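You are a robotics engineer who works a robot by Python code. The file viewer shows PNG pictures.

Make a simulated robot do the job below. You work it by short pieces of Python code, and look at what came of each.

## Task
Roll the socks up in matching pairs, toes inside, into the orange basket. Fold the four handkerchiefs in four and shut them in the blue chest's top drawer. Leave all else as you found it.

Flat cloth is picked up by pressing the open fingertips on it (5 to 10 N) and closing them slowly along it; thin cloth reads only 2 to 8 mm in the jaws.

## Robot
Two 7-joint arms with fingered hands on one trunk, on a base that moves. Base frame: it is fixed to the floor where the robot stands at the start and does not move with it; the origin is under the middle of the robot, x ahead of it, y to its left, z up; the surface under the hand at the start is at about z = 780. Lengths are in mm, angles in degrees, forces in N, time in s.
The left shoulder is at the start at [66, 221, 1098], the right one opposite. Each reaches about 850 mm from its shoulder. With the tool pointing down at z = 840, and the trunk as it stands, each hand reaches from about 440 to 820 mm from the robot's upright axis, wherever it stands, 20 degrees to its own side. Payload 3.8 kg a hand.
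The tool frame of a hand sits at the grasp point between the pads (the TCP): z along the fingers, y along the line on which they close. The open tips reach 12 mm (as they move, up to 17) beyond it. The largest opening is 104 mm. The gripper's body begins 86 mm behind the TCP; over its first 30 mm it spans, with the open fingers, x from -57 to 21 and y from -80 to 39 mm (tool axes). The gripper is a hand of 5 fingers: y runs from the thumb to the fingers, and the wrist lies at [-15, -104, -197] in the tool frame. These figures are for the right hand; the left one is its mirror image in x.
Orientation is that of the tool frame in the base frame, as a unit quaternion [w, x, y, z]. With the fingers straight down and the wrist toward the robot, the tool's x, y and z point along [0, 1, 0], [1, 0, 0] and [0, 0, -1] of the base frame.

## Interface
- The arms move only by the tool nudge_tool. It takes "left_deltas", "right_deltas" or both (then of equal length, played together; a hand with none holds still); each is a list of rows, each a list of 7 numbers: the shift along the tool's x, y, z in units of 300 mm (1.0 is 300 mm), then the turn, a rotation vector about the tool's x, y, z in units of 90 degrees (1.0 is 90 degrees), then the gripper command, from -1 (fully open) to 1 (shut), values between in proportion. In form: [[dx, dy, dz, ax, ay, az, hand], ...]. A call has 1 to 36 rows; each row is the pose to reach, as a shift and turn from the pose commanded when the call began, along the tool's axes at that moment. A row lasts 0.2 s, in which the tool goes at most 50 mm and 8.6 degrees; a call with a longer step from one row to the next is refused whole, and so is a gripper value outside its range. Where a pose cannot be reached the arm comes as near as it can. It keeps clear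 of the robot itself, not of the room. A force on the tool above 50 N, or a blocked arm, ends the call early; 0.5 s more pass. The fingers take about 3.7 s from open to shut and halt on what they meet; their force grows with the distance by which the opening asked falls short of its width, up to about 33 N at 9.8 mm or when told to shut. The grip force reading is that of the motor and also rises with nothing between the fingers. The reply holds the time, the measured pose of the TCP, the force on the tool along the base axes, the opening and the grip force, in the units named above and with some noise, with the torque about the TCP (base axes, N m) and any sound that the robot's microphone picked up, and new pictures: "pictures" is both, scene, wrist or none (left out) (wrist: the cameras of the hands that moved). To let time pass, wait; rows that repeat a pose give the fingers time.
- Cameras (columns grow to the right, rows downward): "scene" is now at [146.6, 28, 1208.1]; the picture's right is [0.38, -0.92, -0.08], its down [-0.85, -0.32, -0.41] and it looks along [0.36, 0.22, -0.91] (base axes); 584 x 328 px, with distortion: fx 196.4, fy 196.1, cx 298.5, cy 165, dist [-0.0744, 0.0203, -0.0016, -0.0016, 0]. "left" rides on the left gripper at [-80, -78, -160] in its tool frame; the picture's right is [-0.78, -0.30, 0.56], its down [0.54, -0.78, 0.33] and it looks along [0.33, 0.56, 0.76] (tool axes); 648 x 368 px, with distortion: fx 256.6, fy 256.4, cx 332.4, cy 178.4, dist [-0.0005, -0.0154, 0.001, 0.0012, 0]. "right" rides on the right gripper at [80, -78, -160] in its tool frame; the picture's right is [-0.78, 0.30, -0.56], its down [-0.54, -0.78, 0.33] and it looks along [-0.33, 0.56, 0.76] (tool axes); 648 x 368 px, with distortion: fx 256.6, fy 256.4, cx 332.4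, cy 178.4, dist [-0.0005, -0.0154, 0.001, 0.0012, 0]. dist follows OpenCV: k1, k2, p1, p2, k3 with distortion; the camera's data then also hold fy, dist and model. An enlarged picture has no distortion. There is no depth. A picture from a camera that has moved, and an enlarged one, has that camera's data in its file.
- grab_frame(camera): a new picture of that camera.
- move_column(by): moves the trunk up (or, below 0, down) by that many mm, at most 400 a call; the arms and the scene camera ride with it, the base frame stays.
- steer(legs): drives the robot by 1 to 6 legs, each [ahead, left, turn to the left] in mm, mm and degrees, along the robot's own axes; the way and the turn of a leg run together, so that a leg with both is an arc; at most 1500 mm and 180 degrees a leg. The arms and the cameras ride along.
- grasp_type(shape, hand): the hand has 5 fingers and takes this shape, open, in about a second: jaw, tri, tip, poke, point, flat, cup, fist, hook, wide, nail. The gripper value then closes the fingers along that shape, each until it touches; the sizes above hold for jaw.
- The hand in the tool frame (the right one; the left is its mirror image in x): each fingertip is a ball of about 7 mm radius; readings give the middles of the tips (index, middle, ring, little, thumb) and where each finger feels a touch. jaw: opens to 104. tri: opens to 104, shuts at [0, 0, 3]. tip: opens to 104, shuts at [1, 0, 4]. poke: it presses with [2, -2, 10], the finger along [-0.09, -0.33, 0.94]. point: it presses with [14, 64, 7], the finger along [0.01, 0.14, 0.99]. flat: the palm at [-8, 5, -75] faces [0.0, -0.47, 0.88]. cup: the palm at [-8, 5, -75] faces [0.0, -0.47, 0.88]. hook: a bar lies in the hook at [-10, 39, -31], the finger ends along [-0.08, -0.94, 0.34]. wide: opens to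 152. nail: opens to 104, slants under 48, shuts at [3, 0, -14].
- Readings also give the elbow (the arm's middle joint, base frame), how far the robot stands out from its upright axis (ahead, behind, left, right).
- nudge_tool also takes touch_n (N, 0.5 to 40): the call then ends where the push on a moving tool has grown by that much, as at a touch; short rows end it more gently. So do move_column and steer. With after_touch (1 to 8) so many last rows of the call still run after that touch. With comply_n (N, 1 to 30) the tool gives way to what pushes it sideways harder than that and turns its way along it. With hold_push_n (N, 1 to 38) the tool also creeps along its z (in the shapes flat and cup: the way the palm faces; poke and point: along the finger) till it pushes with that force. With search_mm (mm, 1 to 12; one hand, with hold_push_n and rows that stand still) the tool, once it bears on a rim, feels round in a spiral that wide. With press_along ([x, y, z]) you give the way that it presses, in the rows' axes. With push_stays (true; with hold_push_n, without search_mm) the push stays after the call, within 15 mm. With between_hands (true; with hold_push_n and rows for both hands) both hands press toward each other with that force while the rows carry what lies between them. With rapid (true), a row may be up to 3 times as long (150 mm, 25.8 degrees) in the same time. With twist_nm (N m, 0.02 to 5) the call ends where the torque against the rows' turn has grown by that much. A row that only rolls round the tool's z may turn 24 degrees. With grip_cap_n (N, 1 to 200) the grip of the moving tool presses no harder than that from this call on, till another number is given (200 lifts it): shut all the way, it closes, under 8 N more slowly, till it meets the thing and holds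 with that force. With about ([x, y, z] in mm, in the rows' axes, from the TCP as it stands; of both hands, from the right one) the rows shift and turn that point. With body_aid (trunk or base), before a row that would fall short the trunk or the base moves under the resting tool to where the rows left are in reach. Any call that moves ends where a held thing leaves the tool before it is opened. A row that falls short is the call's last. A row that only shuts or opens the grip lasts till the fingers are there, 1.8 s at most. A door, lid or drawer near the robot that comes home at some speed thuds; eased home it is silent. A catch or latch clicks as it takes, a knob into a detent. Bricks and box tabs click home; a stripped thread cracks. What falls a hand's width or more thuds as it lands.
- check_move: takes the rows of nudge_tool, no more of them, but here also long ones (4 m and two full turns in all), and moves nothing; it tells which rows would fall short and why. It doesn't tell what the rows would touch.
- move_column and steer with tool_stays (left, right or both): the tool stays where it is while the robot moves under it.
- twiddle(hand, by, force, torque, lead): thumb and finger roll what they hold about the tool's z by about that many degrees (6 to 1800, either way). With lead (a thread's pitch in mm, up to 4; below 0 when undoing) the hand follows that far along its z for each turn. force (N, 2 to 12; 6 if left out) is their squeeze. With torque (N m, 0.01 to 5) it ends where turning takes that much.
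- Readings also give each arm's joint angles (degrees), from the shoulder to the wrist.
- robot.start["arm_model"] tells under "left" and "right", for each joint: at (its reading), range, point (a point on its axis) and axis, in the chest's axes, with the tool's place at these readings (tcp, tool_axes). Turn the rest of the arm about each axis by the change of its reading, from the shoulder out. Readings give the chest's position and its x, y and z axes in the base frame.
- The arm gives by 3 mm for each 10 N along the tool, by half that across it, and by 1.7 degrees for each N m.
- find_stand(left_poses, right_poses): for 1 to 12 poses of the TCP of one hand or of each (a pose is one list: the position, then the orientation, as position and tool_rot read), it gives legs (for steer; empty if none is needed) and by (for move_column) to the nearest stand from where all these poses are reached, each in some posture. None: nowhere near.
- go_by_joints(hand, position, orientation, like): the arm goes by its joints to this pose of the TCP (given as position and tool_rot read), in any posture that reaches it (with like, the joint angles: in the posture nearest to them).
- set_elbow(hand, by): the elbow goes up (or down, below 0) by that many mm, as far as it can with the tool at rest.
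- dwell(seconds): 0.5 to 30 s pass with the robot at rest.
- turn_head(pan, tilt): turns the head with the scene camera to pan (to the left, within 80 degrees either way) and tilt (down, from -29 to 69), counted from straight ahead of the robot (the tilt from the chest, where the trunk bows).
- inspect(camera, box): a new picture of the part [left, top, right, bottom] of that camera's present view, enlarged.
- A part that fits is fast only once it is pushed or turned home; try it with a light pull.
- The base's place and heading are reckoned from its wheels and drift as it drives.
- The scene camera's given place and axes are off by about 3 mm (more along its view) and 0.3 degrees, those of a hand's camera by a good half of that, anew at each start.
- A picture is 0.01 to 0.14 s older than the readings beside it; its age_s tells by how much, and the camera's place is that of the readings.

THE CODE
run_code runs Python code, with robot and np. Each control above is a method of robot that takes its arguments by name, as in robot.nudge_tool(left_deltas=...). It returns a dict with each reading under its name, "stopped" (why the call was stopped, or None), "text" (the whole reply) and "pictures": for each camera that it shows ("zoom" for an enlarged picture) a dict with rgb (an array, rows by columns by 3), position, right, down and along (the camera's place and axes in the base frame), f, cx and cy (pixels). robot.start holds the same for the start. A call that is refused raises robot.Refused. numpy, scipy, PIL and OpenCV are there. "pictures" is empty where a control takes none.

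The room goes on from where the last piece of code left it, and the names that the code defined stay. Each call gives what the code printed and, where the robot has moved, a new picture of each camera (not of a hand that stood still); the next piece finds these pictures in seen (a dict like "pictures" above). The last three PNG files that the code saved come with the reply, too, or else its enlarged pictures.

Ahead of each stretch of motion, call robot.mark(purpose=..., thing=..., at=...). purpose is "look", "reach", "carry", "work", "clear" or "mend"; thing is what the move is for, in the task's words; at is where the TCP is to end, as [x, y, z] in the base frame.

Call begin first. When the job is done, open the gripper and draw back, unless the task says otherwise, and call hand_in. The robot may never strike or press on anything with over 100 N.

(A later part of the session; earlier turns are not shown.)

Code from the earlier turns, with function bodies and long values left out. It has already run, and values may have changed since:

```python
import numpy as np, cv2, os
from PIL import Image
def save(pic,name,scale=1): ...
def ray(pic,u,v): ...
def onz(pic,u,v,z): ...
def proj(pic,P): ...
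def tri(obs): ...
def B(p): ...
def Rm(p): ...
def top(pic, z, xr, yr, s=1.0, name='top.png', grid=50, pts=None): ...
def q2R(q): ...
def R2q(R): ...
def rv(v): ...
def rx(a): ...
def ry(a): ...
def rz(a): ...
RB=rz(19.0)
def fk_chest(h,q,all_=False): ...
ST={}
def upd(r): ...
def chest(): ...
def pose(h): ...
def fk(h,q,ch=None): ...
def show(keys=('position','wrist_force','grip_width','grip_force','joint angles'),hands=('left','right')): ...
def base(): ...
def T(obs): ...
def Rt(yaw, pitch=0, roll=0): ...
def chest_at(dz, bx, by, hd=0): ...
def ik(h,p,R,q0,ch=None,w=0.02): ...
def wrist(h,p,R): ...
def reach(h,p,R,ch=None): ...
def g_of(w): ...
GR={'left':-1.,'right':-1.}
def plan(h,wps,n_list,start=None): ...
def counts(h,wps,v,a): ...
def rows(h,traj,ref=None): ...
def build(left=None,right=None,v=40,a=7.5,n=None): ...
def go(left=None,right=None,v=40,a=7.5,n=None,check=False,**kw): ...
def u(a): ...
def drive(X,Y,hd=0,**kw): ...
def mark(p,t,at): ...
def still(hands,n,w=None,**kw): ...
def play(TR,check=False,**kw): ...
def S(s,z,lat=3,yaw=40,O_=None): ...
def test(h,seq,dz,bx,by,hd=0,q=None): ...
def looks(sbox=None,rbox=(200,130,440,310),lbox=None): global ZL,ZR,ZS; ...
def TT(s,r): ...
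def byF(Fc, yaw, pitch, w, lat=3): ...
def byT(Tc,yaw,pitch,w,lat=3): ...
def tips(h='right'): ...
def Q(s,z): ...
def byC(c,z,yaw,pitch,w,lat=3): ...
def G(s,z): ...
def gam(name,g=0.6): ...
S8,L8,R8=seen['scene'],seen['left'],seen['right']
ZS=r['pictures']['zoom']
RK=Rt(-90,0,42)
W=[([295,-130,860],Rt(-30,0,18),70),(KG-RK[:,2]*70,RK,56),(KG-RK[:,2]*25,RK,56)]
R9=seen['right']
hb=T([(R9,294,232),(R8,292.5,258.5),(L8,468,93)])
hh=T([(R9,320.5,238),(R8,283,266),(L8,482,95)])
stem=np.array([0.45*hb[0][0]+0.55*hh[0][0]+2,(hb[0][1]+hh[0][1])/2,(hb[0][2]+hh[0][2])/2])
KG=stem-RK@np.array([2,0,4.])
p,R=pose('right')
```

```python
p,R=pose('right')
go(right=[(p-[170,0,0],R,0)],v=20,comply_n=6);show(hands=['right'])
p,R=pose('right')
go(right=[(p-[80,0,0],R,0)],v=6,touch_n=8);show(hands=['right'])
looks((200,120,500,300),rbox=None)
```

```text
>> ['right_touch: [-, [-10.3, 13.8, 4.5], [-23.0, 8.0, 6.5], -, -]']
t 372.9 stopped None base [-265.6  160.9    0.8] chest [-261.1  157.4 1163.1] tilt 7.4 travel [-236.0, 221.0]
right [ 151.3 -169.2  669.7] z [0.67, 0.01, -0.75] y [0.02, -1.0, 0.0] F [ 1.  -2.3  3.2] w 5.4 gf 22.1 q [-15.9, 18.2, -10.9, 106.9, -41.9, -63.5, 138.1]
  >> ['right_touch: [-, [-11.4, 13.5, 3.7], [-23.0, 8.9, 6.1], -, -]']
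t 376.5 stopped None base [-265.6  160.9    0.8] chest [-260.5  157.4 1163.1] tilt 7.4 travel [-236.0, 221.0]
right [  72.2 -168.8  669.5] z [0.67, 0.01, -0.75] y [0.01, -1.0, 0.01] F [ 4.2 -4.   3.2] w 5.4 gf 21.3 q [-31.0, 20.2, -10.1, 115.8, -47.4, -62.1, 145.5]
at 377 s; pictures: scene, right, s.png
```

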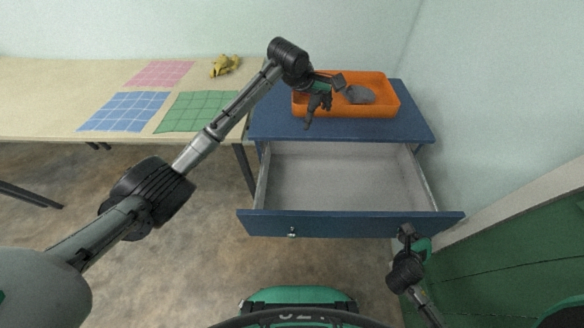

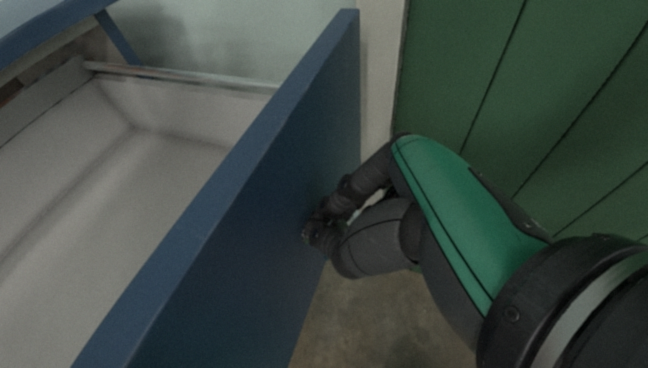

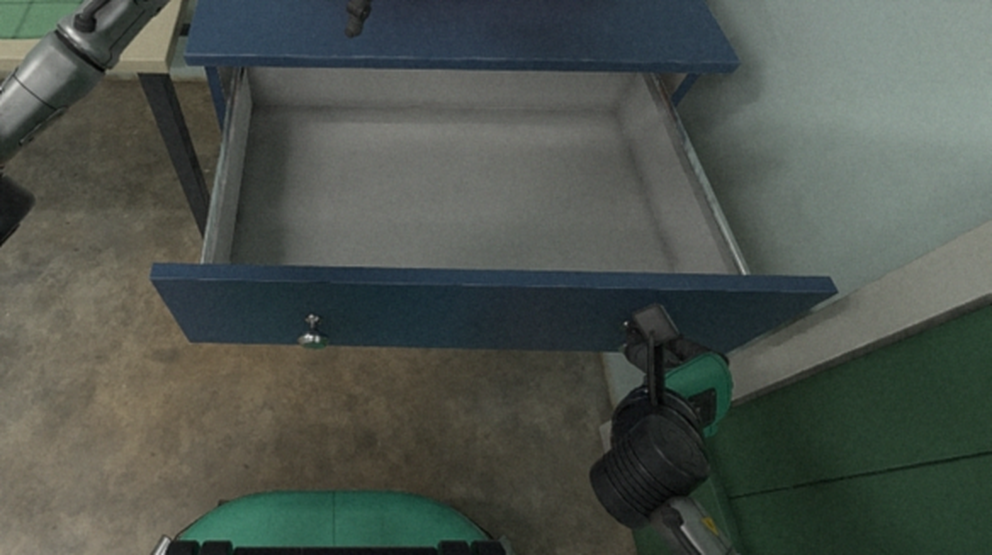

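```python
ks=992/ZS['rgb'].shape[1];Rr=seen['right']
print('floor BR',T([(ZS,620/ks,112/ks),(Rr,133,128)]),'side top back',T([(ZS,650/ks,73/ks),(Rr,88,68)]),'front top R',T([(ZS,836/ks,291/ks),(Rr,359,11)]))
for z in(600,):
    print([Rm(onz(ZS,a/ks,b_/ks,z)) for a,b_ in[(620,112),(252,107),(232,262),(675,272)]])
print('front top L',Rm(onz(ZS,152/ks,264/ks,755)),Rm(onz(ZS,151/ks,277/ks,755)))
ZD=ZS
p,R=pose('right')
mark('clear','top drawer knob',[300,-20,920])
go(right=[(None,None,52)],n=[7],grip_cap_n=200)
W=[(p-R[:,2]*55,R,52),([70,-150,830],Rt(-60,0,25),48),([230,-60,900],Rt(-10,0,5),48)]
go(right=W,v=35,check=True)
go(right=W,v=35);show()
```

```text
floor BR (array([ 437.7, -277.6,  614. ]), [2.3, 2.3]) side top back (array([ 427.4, -279.4,  712.1]), [0.0, 0.0]) front top R (array([  88.9, -328.9,  758. ]), [1.0, 1.0])
[array([ 450.2, -289.5,  600. ]), array([451. , 296.7, 600. ]), array([183.7, 295.4, 600. ]), array([ 179.3, -280.5,  600. ])]
front top L [108.5 345.4 755. ] [ 94.6 343.5 755. ]
15 rows: ['right hand would fall short: row 6, 7, 8, 9, 10, 11, 12 (row 6: joint 4 at its end (1 is at the shoulder); short by 20.0 mm and 5.0 degrees; another posture of the arm reaches the last pose; with body_aid the robot looks for a place from which the rows are in reach)']
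  >> ['right hand out of reach, approached as far as the arm can: row 6 (row 6: joint 4 at its end (1 is at the shoulder); short by 20.0 mm and 5.0 degrees)']
t 381.3 stopped None base [-265.6  160.9    0.8] chest [-260.6  157.5 1163.2] tilt 7.4 travel [-235.0, 221.0]
left [319.8 117.  922.9] z [-0.0, -0.0, -1.0] y [0.82, -0.57, 0.0] F [-0.2 -0.3  0. ] w 93.9 gf 0.0 q [60.5, 7.7, -45.0, 82.4, 35.8, -79.0, 11.7]
right [  55.4 -156.5  784.9] z [0.49, 0.17, -0.85] y [0.34, -0.94, 0.01] F [ 0.3  0.9 -0.1] w 47.9 gf 0.1 q [-44.9, 37.8, 2.2, 143.8, -21.8, -69.1, 120.6]
at 381 s; pictures: scene, right
```

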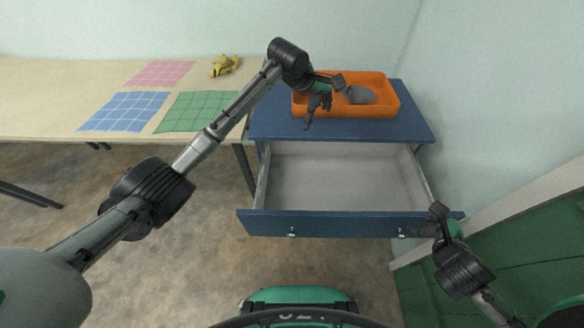

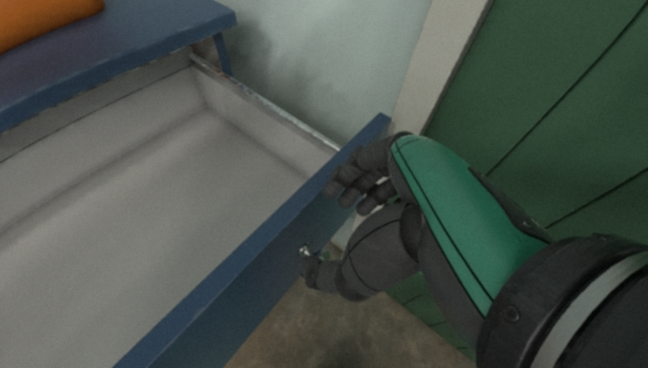

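```python
def ok(TR):
    N=len(next(iter(TR.values())));idx=np.unique(np.linspace(0,N-1,min(N,36)).round().astype(int))
    r=robot.check_move(**{h+'_deltas':rows(h,[t[i] for i in idx]) for h,t in TR.items()})
    good='every row is in reach' in r['text']
    if not good: print('CHECK:',[l for l in r['text'].split('\n') if 'fingertips' not in l])
    return good
def go(left=None,right=None,v=40,a=7.5,n=None,check=False,force=False,**kw):
    TR=build(left,right,v,a,n)
    if check: return play(TR,True)
    if not force and not ok(TR): raise RuntimeError('out of reach')
    return play(TR,**kw)
b=base()
mark('reach','green handkerchief',[540,456,797])
def rel(x,y,z): b=base();return np.array([b[0],b[1],0])+rz(b[2])@np.array([x,y,z])
go(left=[(rel(575,10,915),Rt(-28),80),(rel(530,118,885),Rt(0),56)],right=[([150,-140,830],Rt(-58,0,22),52),(rel(520,-122,885),Rt(0),56)],v=35);show()
b=base()
r=upd(robot.steer(legs=[[35,340,0],[250,72,0]]));show()
S9=r['pictures']['scene']
```

```text
t 384.6 stopped None base [-265.6  160.8    0.8] chest [-260.4  157.6 1162.7] tilt 7.4 travel [-235.0, 221.0]
left [262.9 286.4 885.7] z [0.0, 0.0, -1.0] y [1.0, -0.0, 0.0] F [ 0.1 -0.4  0.5] w 56.6 gf 0.1 q [41.8, 30.3, -37.9, 112.0, 22.0, -89.5, 42.1]
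right [256.2  46.7 886.2] z [0.0, -0.0, -1.0] y [1.0, -0.0, 0.0] F [0.  0.7 0.2] w 54.5 gf 0.0 q [41.8, 31.0, -39.4, 114.1, 21.0, -91.6, 45.7]
t 389.2 stopped None base [  7.  574.4   1.6] chest [  13.9  574.3 1162.7] tilt 7.4 travel [-235.0, 221.0]
left [535.9 708.5 886.2] z [0.0, -0.0, -1.0] y [1.0, 0.01, 0.0] F [-0.1 -0.4  0.5] w 56.6 gf 0.1 q [41.8, 30.3, -37.9, 111.9, 22.1, -89.5, 42.0]
right [531.5 468.9 886.4] z [0.0, -0.0, -1.0] y [1.0, 0.01, 0.0] F [0.3 0.9 0.2] w 54.5 gf 0.1 q [41.7, 31.1, -39.3, 114.2, 21.0, -91.5, 45.8]
at 389 s; pictures: scene, right, left
```

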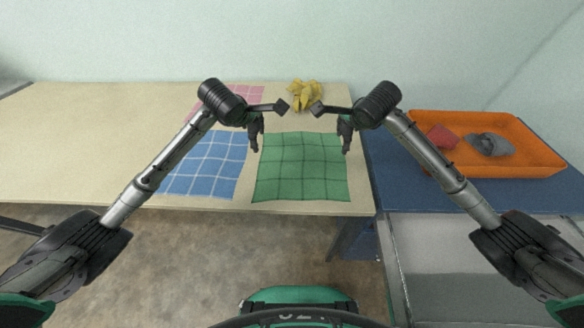

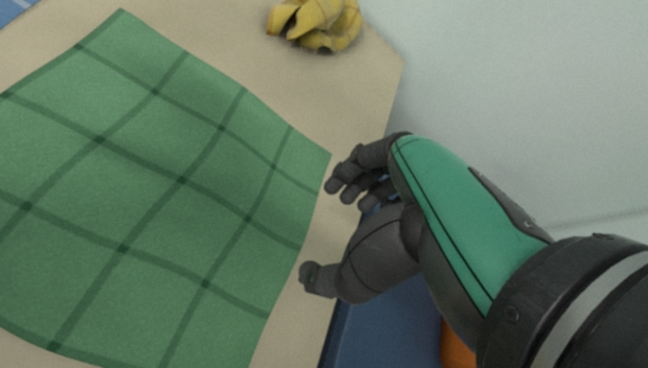

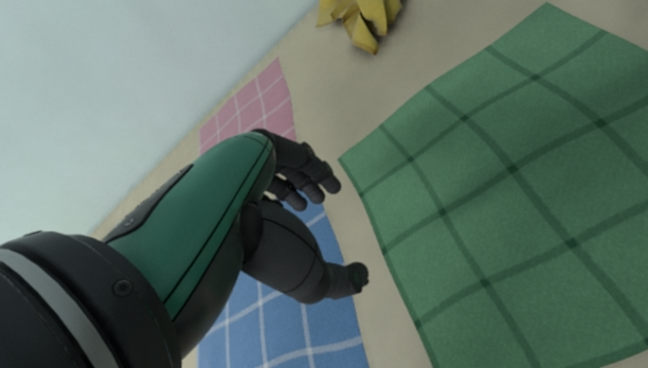

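```python
print(T([(seen['left'],512,168),(seen['right'],182,179)]),T([(seen['left'],340,159),(seen['right'],120,9)]),T([(seen['left'],547,4),(seen['right'],331,154)]))
r=robot.inspect(camera='scene',box=[235,115,365,215]);ZS=r['pictures']['zoom']
ims=[top(p_,z,(370,720),(400,760),1.2,None,50) for p_,z in((seen['left'],783),(ZS,783),(seen['right'],785))]
Image.fromarray(np.hstack(ims)).save('a.png')
```

```text
(array([544. , 576.5, 794.7]), [1.1, 1.1]) (array([654.1, 715.3, 805.2]), [0.3, 0.3]) (array([675. , 451.5, 793.2]), [0.2, 0.2])
at 389 s; pictures: a.png
```

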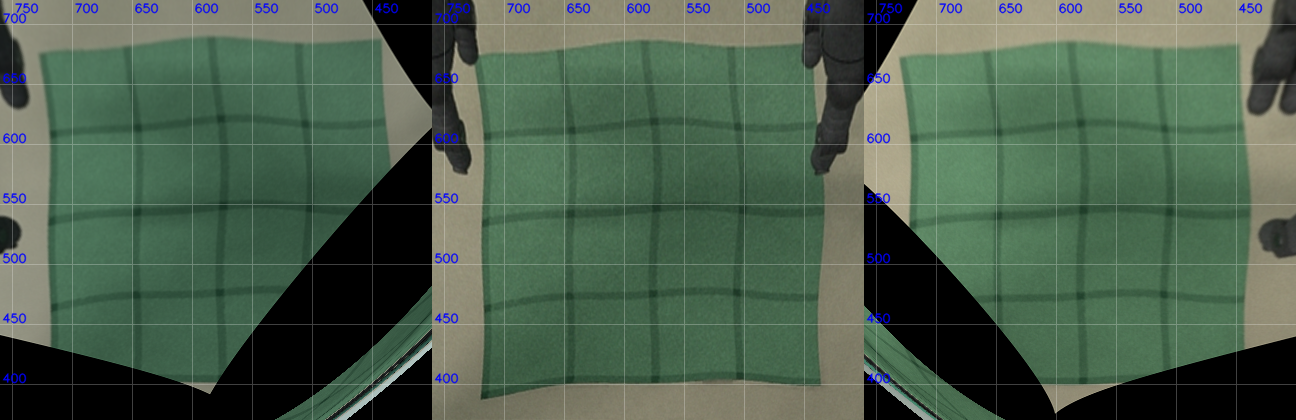

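```python
go(left=[([537,694,806],Rt(1.5),56)],right=[([543,462,809],Rt(1.5),56)],v=25)
still(['left','right'],9,hold_push_n=6);show()
still(['left','right'],12,w=0,hold_push_n=6.5);show()
pl,Rl=pose('left');pr,Rr=pose('right')
mark('work','green handkerchief',[620,462,805])
go(left=[(pl+[-8,0,40],None,None)],right=[(pr+[-8,0,40],None,None)],v=10);show()
looks((225,105,375,215),rbox=None)
```

```text
t 392.8 stopped None base [  6.9 574.5   1.6] chest [  13.3  574.5 1162.6] tilt 7.4 travel [-235.0, 221.0]
left [537.8 694.  795. ] z [0.01, 0.0, -1.0] y [1.0, 0.02, 0.01] F [-0.1  0.   5.2] w 55.5 gf 0.0 q [35.1, 27.9, -42.8, 104.2, 13.2, -77.8, 45.4]
right [543.7 462.5 796.7] z [0.01, -0.0, -1.0] y [1.0, 0.02, 0.01] F [0.4 0.7 6. ] w 55.4 gf 0.1 q [34.8, 31.4, -42.0, 105.5, 15.7, -76.8, 45.2]
  >> ['stopped in row 2 (right hand): the held thing left the tool; the commanded pose is now the measured one']
t 393.9 stopped stopped in row 2 (right hand): the held thing left the tool; the commanded pose is now the measured one base [  6.9 574.5   1.6] chest [  14.5  574.6 1162.8] tilt 7.4 travel [-235.0, 221.0]
left [538.5 694.  794.2] z [0.01, -0.0, -1.0] y [1.0, 0.02, 0.01] F [ 0.2 -0.8  0.8] w 26.1 gf 13.6 q [34.9, 28.0, -42.7, 104.5, 13.1, -77.7, 45.5]
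right [544.8 462.9 797.1] z [0.01, -0.0, -1.0] y [1.0, 0.02, 0.01] F [0.8 1.1 3.4] w 45.4 gf 0.1 q [34.8, 31.4, -41.9, 105.7, 15.6, -76.8, 45.3]
t 395.7 stopped None base [  6.9 574.5   1.6] chest [  14.5  574.6 1162.9] tilt 7.4 travel [-235.0, 221.0]
left [529.7 693.7 834.7] z [0.01, -0.0, -1.0] y [1.0, 0.02, 0.01] F [ 0.1 -0.6  0.3] w 3.7 gf 32.8 q [36.6, 28.5, -40.8, 109.9, 15.3, -84.2, 44.9]
right [536.8 462.3 836.4] z [0.01, -0.0, -1.0] y [1.0, 0.02, 0.01] F [0.1 0.8 0.1] w 0.0 gf 0.0 q [36.5, 32.1, -40.0, 110.8, 18.1, -83.1, 44.7]
at 396 s; pictures: scene, right, left, s.png
```

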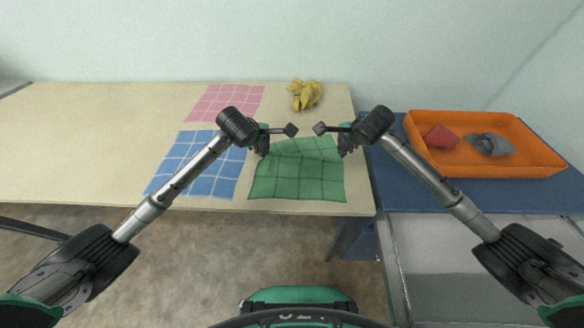

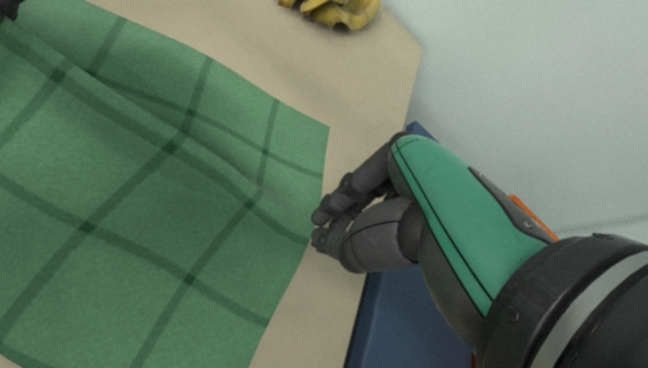

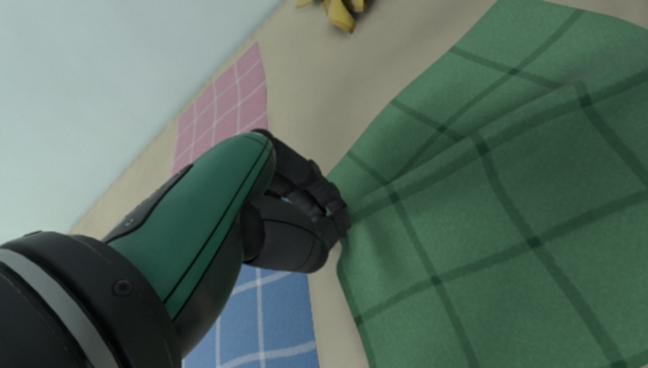

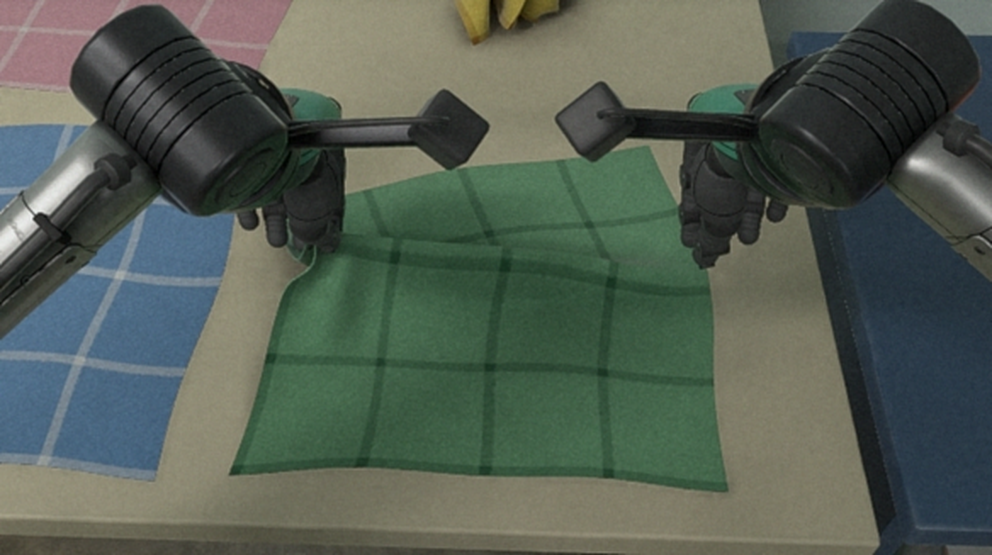

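```python
looks(None,rbox=None,lbox=(290,150,430,290));gam('l.png',0.7)
ims=[top(p_,z,(370,720),(400,760),1.5,None,50) for p_,z in((ZS,786),(seen['right'],787))]
Image.fromarray(np.hstack(ims)).save('a.png')
print(ST['left_fingertips'])
```

```text
[[-5.9, 12.6, 3.2], [11.4, 2.3, 0.2], [26.6, 4.8, 0.4], [43.3, 7.7, -12.4], [-4.2, 2.1, -2.0]]
at 399 s; pictures: l.png, a.png
```

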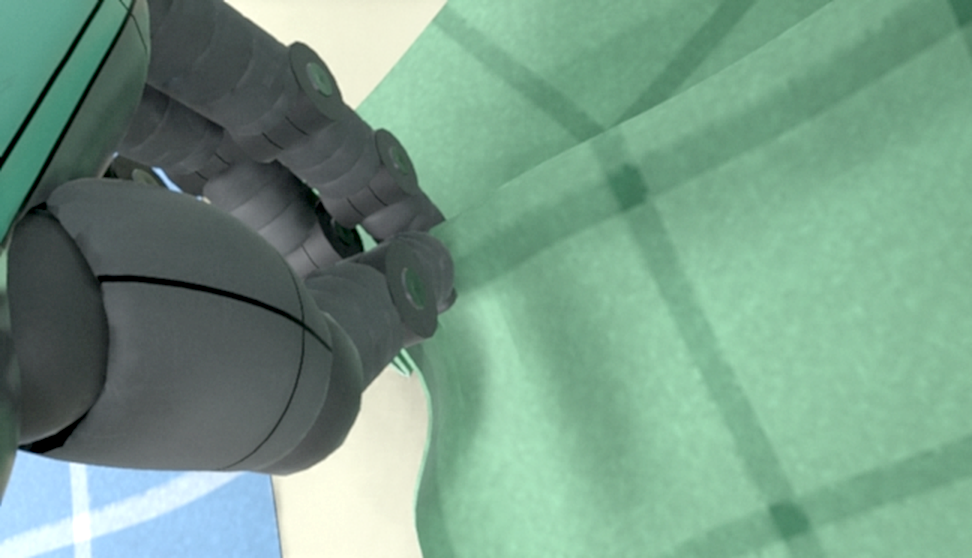

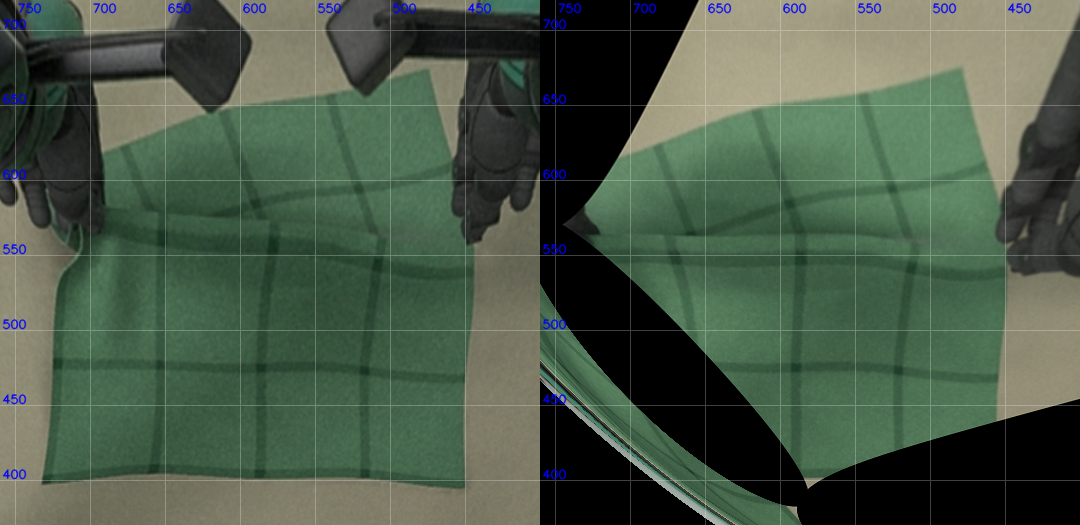

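```python
mark('mend','green handkerchief',[540,694,815])
go(left=[([540,694,799],Rt(1.5),0),([562,694,796],Rt(1.5),56),([545,700,825],Rt(1.5),56)],right=[([538,465,836],Rt(1.5),20),([538,470,830],Rt(1.5),56),([538,472,825],Rt(1.5),56)],n=[4,10,3]);show()
looks((225,105,375,215),rbox=None)
ims=[top(p_,z,(370,720),(400,760),1.2,None,50) for p_,z in((seen['left'],786),(ZS,786),(robot.grab_frame(camera='right')['pictures']['right'],787))]
ims[0]=top(robot.grab_frame(camera='left')['pictures']['left'],786,(370,720),(400,760),1.2,None,50)
Image.fromarray(np.hstack(ims)).save('a.png')
```

```text
t 402.7 stopped None base [  6.9 574.5   1.6] chest [  14.5  574.6 1162.9] tilt 7.4 travel [-235.0, 221.0]
left [545.6 700.4 824.2] z [0.0, 0.0, -1.0] y [1.0, 0.03, 0.0] F [ 0.1 -0.4  0.4] w 55.8 gf 0.1 q [37.3, 27.6, -40.1, 105.5, 16.0, -81.8, 42.9]
right [538.1 472.6 824.4] z [-0.0, -0.0, -1.0] y [1.0, 0.02, -0.0] F [0.3 0.5 0.6] w 54.5 gf 0.2 q [36.6, 30.3, -41.3, 108.7, 16.7, -82.4, 45.1]
at 403 s; pictures: scene, right, left, s.png, a.png
```

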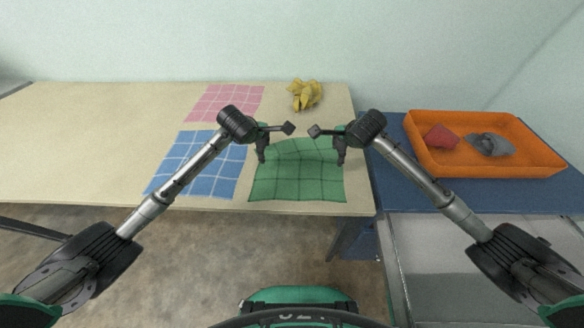

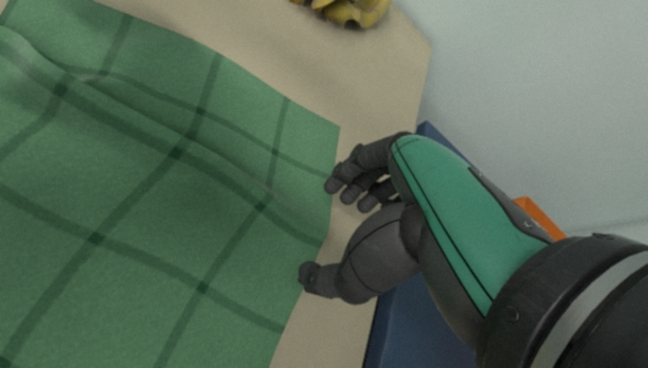

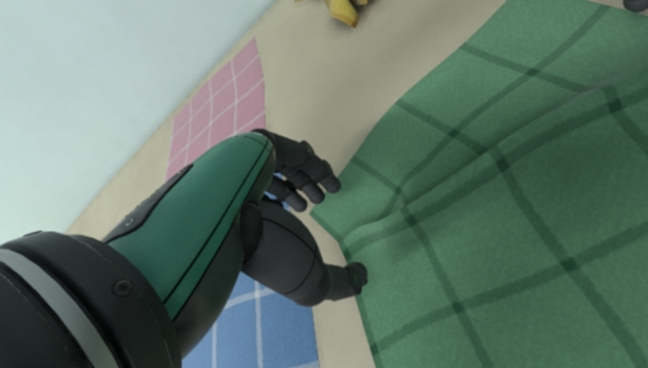

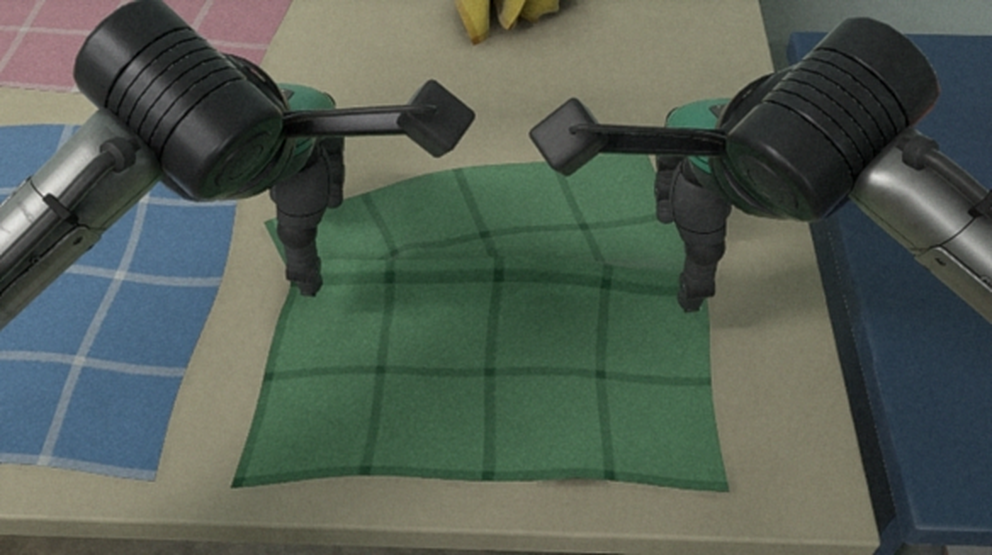

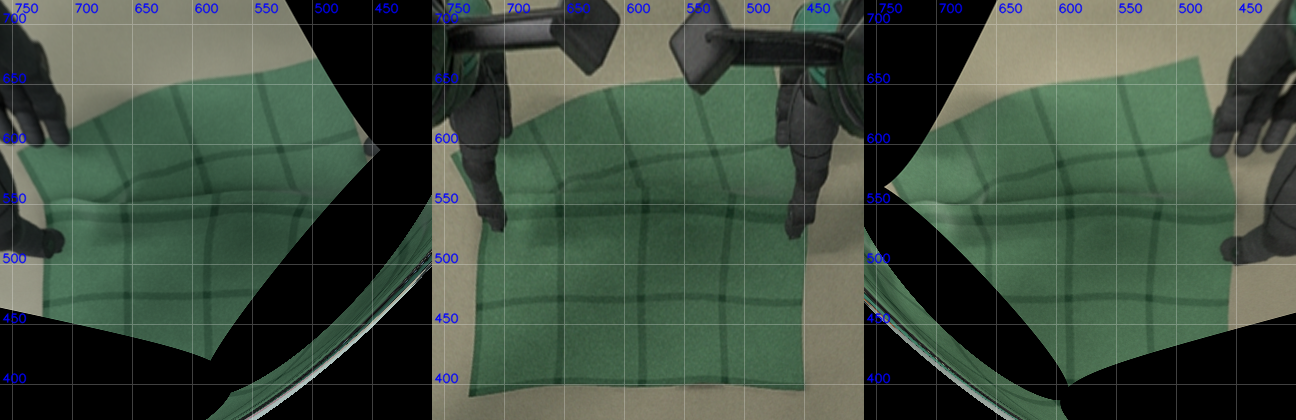

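```python
go(left=[([546,699,812],Rt(0,1),32),([546,699,803],Rt(0,1),32)],n=[5,1])
still(['left'],6,hold_push_n=4);show(hands=['left']);print(tips('left')[[0,1,4]])
p,R=pose('left')
go(left=[(p+[40,-3,0],R,104)],n=[15],hold_push_n=4);show(hands=['left']);print(tips('left')[[0,1,4]])
go(left=[([560,699,822],Rt(1),80)],n=[4])
def maps(xr,yr,s=1.2,box=(225,105,375,215),zs=(785,785,787)):
    global ZS
    ZS=robot.inspect(camera='scene',box=list(box))['pictures']['zoom']
    pics=[robot.grab_frame(camera='left')['pictures']['left'],ZS,robot.grab_frame(camera='right')['pictures']['right']]
    Image.fromarray(np.hstack([top(p_,z,xr,yr,s,None,50) for p_,z in zip(pics,zs)])).save('a.png')
maps((370,720),(400,760))
```

```text
t 405.9 stopped None base [  6.9 574.5   1.6] chest [  14.4  574.5 1162.5] tilt 7.5 travel [-235.0, 221.0]
left [545.6 698.7 795.8] z [-0.02, -0.0, -1.0] y [1.0, 0.0, -0.02] F [-0.  -0.7  1.4] w 30.9 gf 0.1 q [36.6, 27.8, -42.0, 102.2, 16.3, -77.7, 42.5]
[[568.6 692.9 791.1]
 [568.8 709.7 791.1]
 [521.5 698.2 792.9]]
t 409.3 stopped None base [  6.9 574.5   1.6] chest [  14.2  574.5 1162.4] tilt 7.4 travel [-235.0, 221.0]
left [586.4 695.5 796.1] z [-0.01, -0.0, -1.0] y [1.0, 0.0, -0.01] F [-0.9 -0.4  3.3] w 96.4 gf 0.0 q [41.8, 23.3, -42.0, 92.2, 17.0, -74.7, 39.3]
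[[644.  689.7 791.8]
 [646.4 706.5 790.7]
 [527.1 694.1 794.9]]
at 411 s; pictures: scene, left, a.png
```

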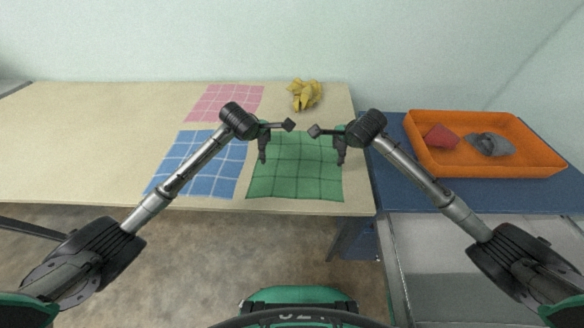

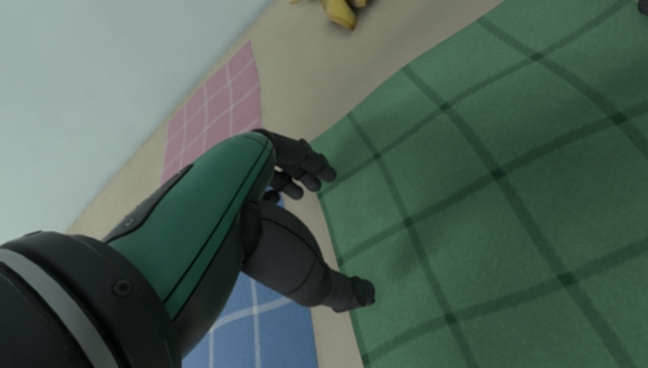

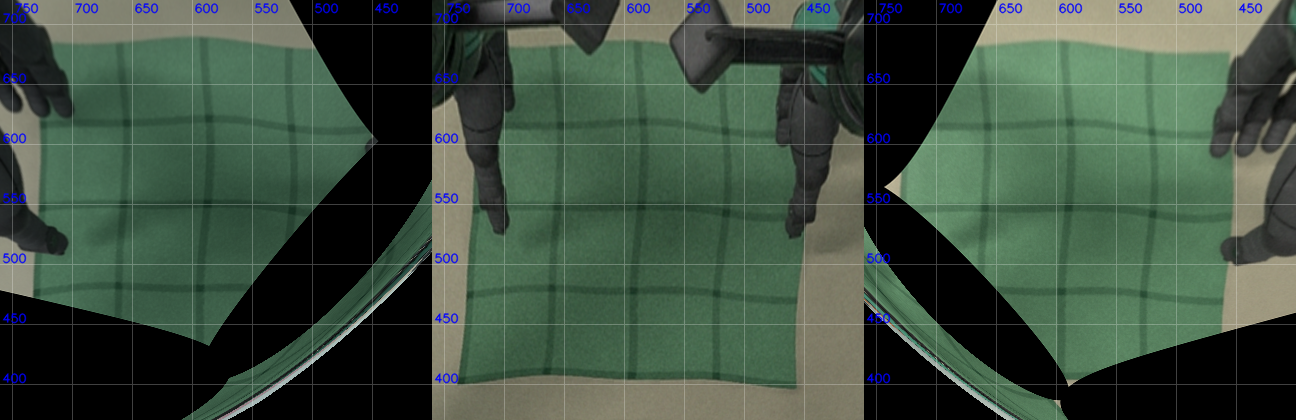

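```python
def pinch(hands,f=6.5,press_rows=9,rate=4.5):
    still(hands,press_rows,hold_push_n=f)
    print('pressed',[(h,pose(h)[0],ST[h+'_wrist_force'][2]) for h in hands])
    for k in range(5):
        for h in hands: GR[h]=g_of(ST[h+'_grip_width'])
        w=max(ST[h+'_grip_width'] for h in hands)
        r=still(hands,max(3,int(np.ceil(w/rate))),w=0,hold_push_n=f)
        if not r['stopped']: break
    print('closed',[(h,ST[h+'_grip_width'],ST[h+'_grip_force'],ST[h+'_wrist_force'][2]) for h in hands])
mark('reach','green handkerchief',[546,704,797])
go(left=[([546,705,818],Rt(-2),46),([546,705,802],Rt(-2),46)],right=[([540,475,820],Rt(-2),46),([540,475,804],Rt(-2),46)],n=[6,1])
pinch(['left','right'])
pl,Rl=pose('left');pr,Rr=pose('right')
mark('work','green handkerchief',[620,475,805])
go(left=[(pl+[-8,0,40],None,None)],right=[(pr+[-8,0,40],None,None)],v=10);show()
looks((225,105,375,215),rbox=(100,60,380,290),lbox=(290,60,570,290))
```

```text
pressed [('left', array([547.2, 704.8, 795.3]), 6.5), ('right', array([539.9, 474.8, 796.9]), 5.5)]
  >> ['stopped in row 11 (left hand): the held thing left the tool; the commanded pose is now the measured one']
closed [('left', 0.0, 33.2, 6.1), ('right', 0.0, 33.5, 5.4)]
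t 422.7 stopped None base [  6.9 574.5   1.6] chest [  14.6  574.7 1162.3] tilt 7.5 travel [-235.0, 222.0]
left [541.3 704.  831.7] z [0.01, -0.0, -1.0] y [1.0, -0.03, 0.01] F [-0.1 -0.5  0.3] w 0.0 gf 2.8 q [36.7, 29.5, -39.1, 107.8, 18.2, -80.7, 40.2]
right [533.4 474.8 833.9] z [0.01, 0.0, -1.0] y [1.0, -0.03, 0.01] F [0.1 1.  0. ] w 0.0 gf 2.6 q [36.3, 29.0, -40.6, 110.5, 14.3, -85.9, 47.7]
at 423 s; pictures: scene, right, left, s.png, r.png, l.png
```

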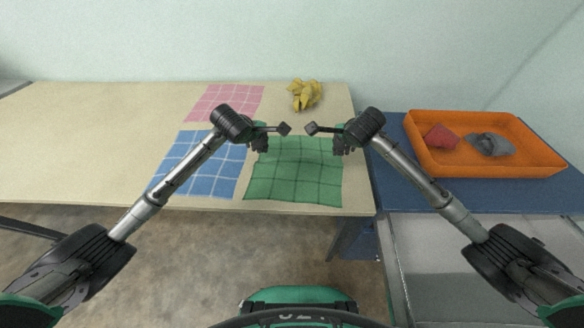

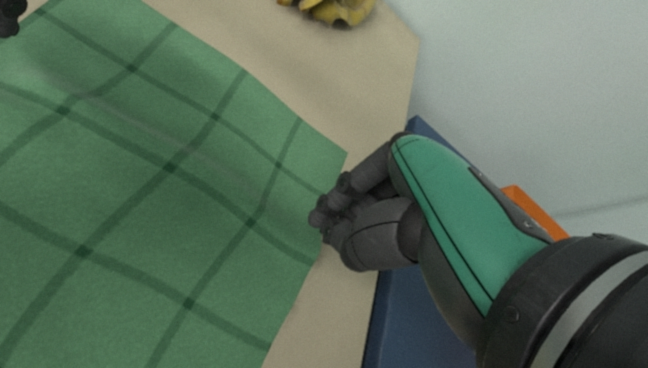

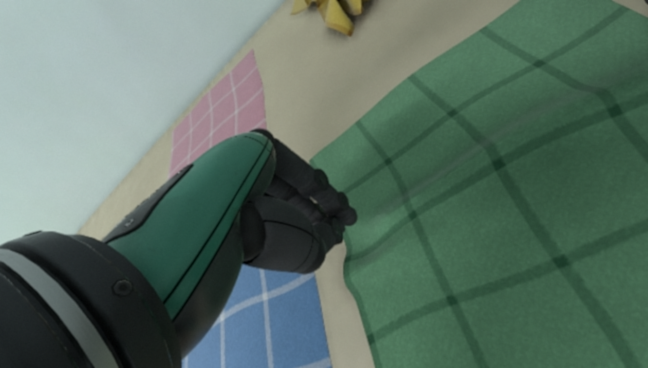

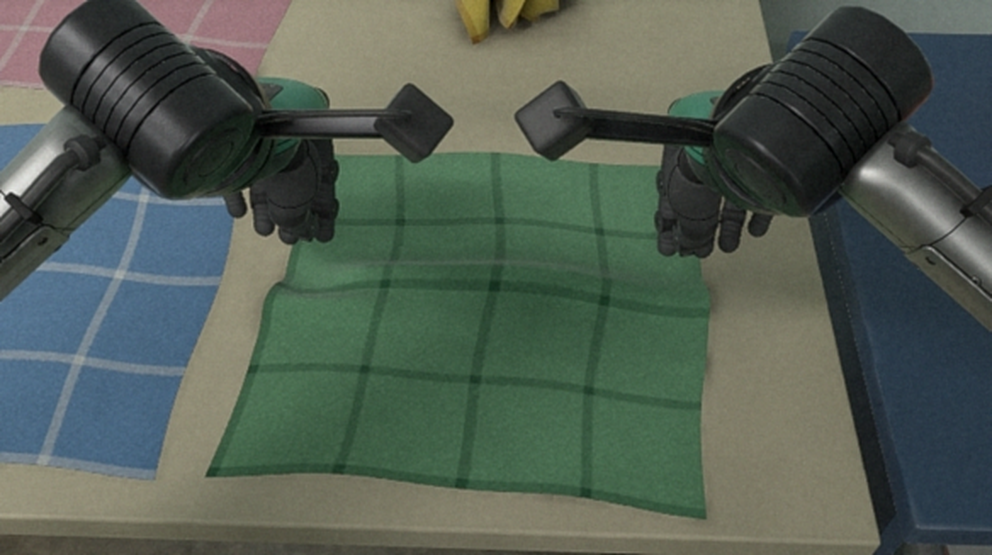

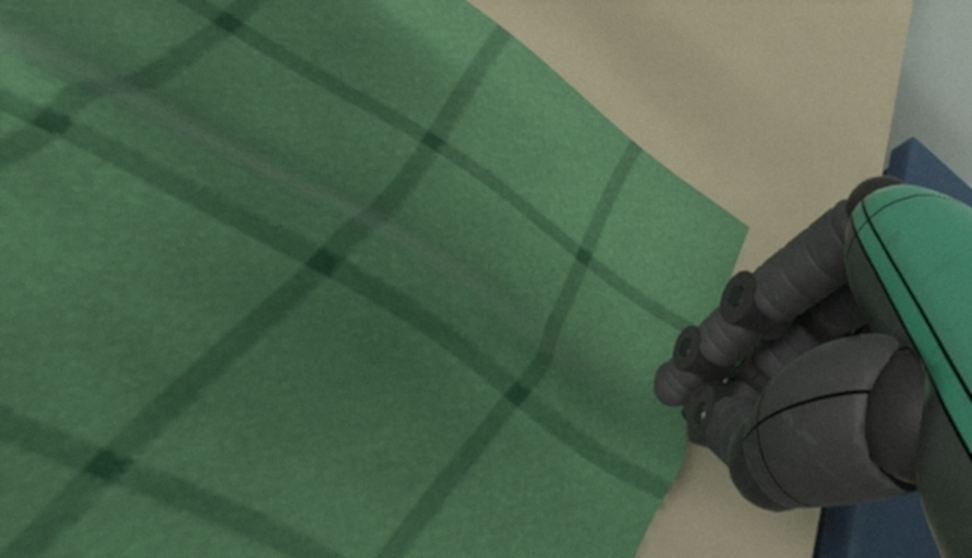

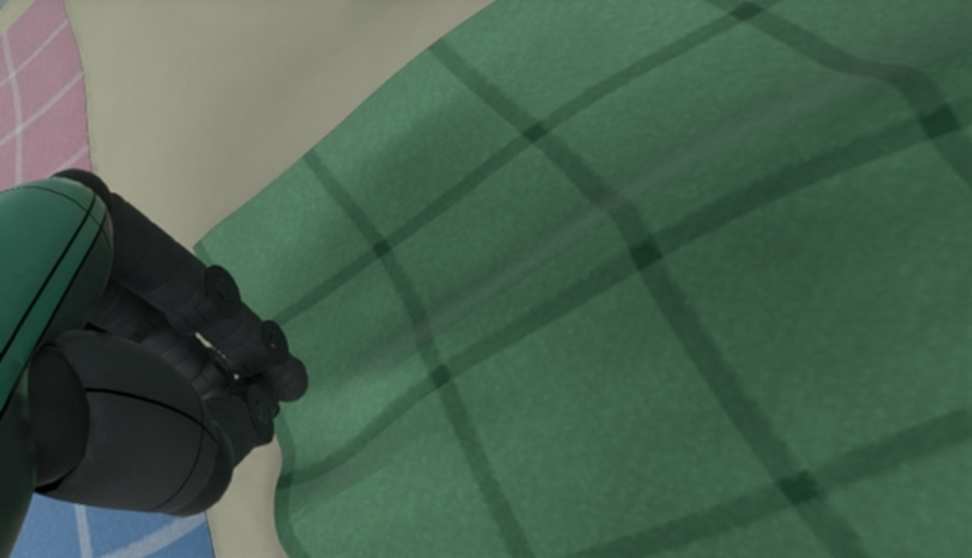

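```python
mark('mend','green handkerchief',[530,704,815])
go(left=[([530,706,826],Rt(-4,-1.5),68)],right=[([520,478,828],Rt(-4,-1.5),68)],n=[12]);show()
maps((350,700),(400,780))
def cop(h):
    F=RB.T@np.array(ST[h+'_wrist_force']);M=RB.T@np.array(ST[h+'_ft_torque']);return F,M
FT0={h:cop(h) for h in('left','right')};print(FT0)
```

```text
t 425.5 stopped None base [  6.9 574.5   1.6] chest [  14.6  574.8 1162.3] tilt 7.5 travel [-235.0, 222.0]
left [529.9 705.3 825.5] z [0.02, -0.0, -1.0] y [1.0, -0.07, 0.02] F [-0.  -0.7  0.5] w 68.1 gf 0.1 q [34.4, 31.6, -39.0, 110.3, 19.0, -78.6, 38.9]
right [519.5 478.4 827.3] z [0.02, 0.0, -1.0] y [1.0, -0.07, 0.02] F [0.3 0.9 0.7] w 66.3 gf 0.1 q [33.8, 29.1, -41.6, 113.1, 10.6, -86.8, 51.1]
{'left': (array([-0. , -0.7,  0.5]), array([0.1, 0. , 0. ])), 'right': (array([0.3, 0.9, 0.7]), array([-0.1,  0.1, -0.1]))}
at 426 s; pictures: scene, right, left, a.png
```

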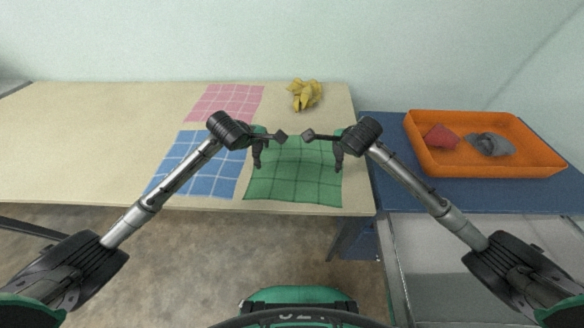

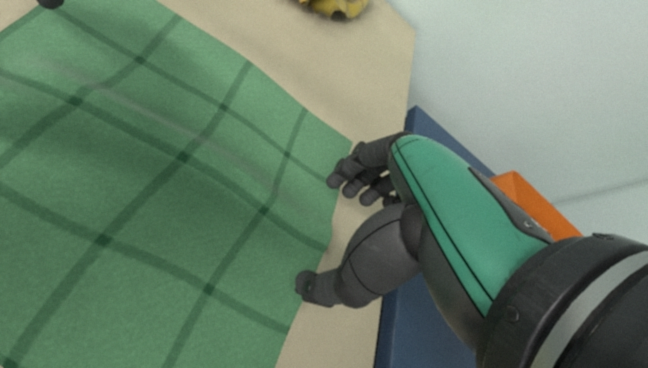

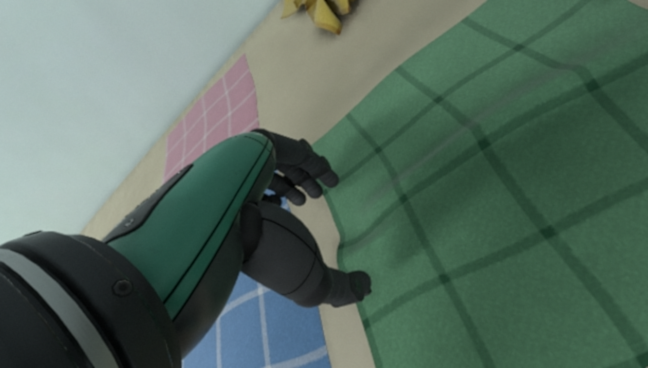

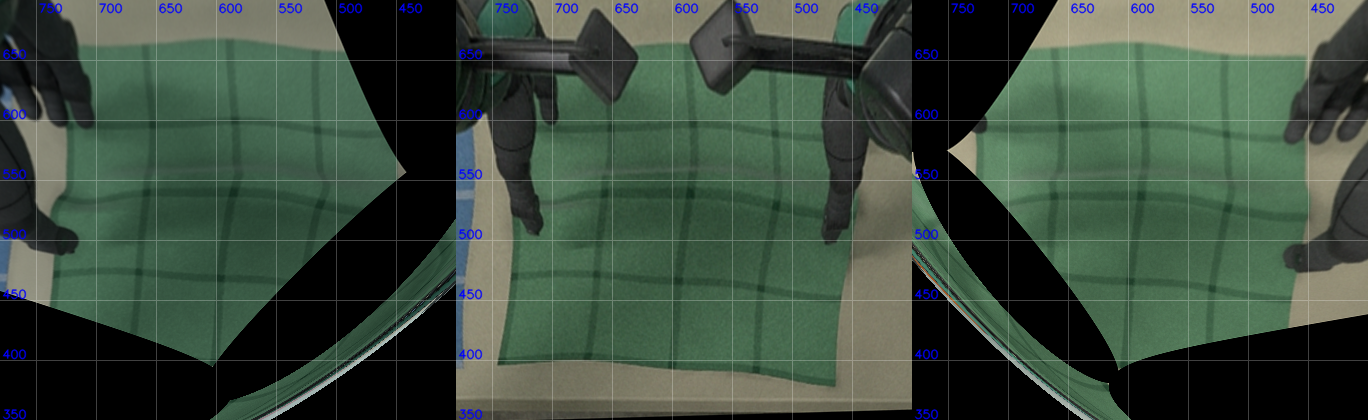

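```python
go(left=[([529,705,802],Rt(-4,-1.5),68)],right=[([517,478,804],Rt(-4,-1.5),68)],v=12)
still(['left','right'],9,hold_push_n=8)
def share():
    for h in('left','right'):
        F,M=cop(h);F=F-FT0[h][0];M=M-FT0[h][1];p,R=pose(h)
        if F[2]>1.5:
            r_=np.array([-M[1],M[0],0])/F[2]*1000
            print(h,p,'Fz %.1f'%F[2],'CoP tool x,y',(R.T@r_)[:2],'tips z',tips(h)[[0,1,2,4],2])
share()
```

```text
left [529.3 704.8 795.1] Fz 7.6 CoP tool x,y [  3.1 -41.4] tips z [792.3 791.6 795.3 791.2]
right [517.5 477.7 796.9] Fz 5.7 CoP tool x,y [ -3.3 -42.6] tips z [793.9 793.4 798.2 793.3]
at 429 s; pictures: scene, right, left
```

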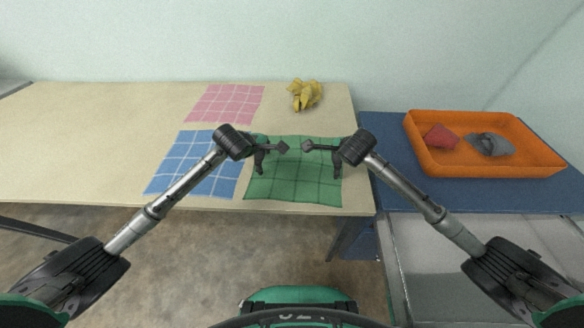

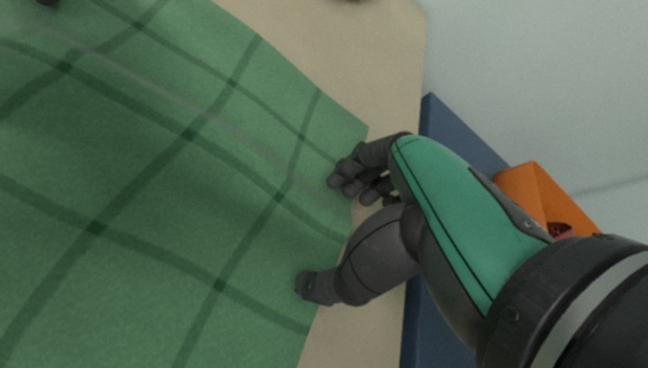

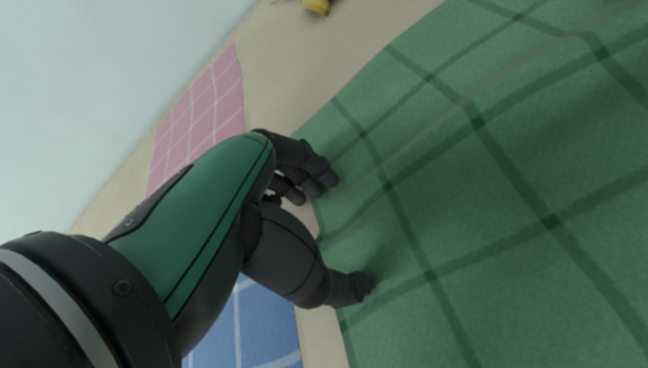

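```python
def pitch_of(h):
    R=pose(h)[1];return -np.degrees(np.arcsin(R[2,1]))
def repitch(d,n=4,f=9,w=None,shift=0,hands=('left','right')):
    W={}
    for h in hands:
        p,R=pose(h);dd=d[h] if isinstance(d,dict) else d
        W[h]=[(p+R[:,1]*shift,R@rx(dd),w)]+([(None,None,w)] if n>2 else [])
    return go(**W,n=[2,n-2] if n>2 else [n],hold_push_n=f,force=True)
print([pitch_of(h) for h in('left','right')])
repitch(1.0);share();print([pitch_of(h) for h in('left','right')])
```

```text
[np.float64(-1.4678699463211613), np.float64(-0.8733448887949092)]
left [529.2 705.1 795.1] Fz 9.1 CoP tool x,y [  2.3 -33.5] tips z [792.  791.9 795.  791.4]
right [517.1 477.9 797. ] Fz 9.7 CoP tool x,y [ -1.3 -31.3] tips z [793.5 793.6 797.5 793.4]
[np.float64(-0.9857600229869703), np.float64(-0.5516879119783423)]
at 430 s; pictures: scene, right
```

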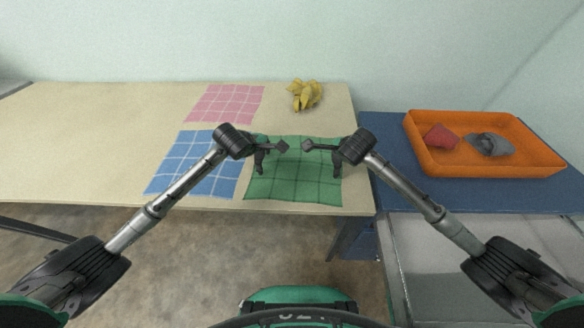

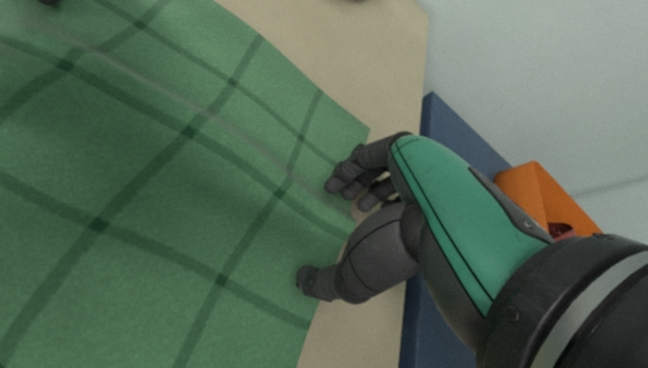

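```python
print(ST['left_grip_width'],ST['right_grip_width'])
repitch(1.2,n=3);share();print([round(pitch_of(h),2) for h in('left','right')],ST['left_grip_width'],ST['right_grip_width'])
for k in range(1):
    w=max(ST['left_grip_width'],ST['right_grip_width'])
    W={h:[(pose(h)[0]-pose(h)[1][:,1]*12,None,42)] for h in('left','right')}
    go(**W,n=[5],hold_push_n=9,force=True);share();print(ST['left_grip_width'],ST['right_grip_width'])
looks((225,105,375,215),rbox=(100,60,380,290),lbox=(290,60,570,290))
```

```text
68.9 63.1
  >> ['right_touch: [[10.0, 34.8, 12.1], -, -, -, -]']
left [529.9 705.2 794.7] Fz 7.0 CoP tool x,y [-2.8 43.6] tips z [790.8 791.8 794.1 792.6]
right [518.1 477.9 796.9] Fz 8.5 CoP tool x,y [ 2.  15.2] tips z [792.9 793.9 797.5 793.2]
[np.float64(-0.46), np.float64(-0.14)] 53.5 55.7
  >> ['stopped in row 3 (right hand): the held thing left the tool; the commanded pose is now the measured one']
left [526.4 705.4 793.5] Fz 2.7 CoP tool x,y [-3.8 14.3] tips z [790.8 791.2 793.9 795.7]
right [514.7 478.  797.5] Fz 5.7 CoP tool x,y [-6.1  9.3] tips z [792.5 792.7 798.1 794.3]
18.7 42.9
at 432 s; pictures: scene, right, left, s.png, r.png, l.png
```

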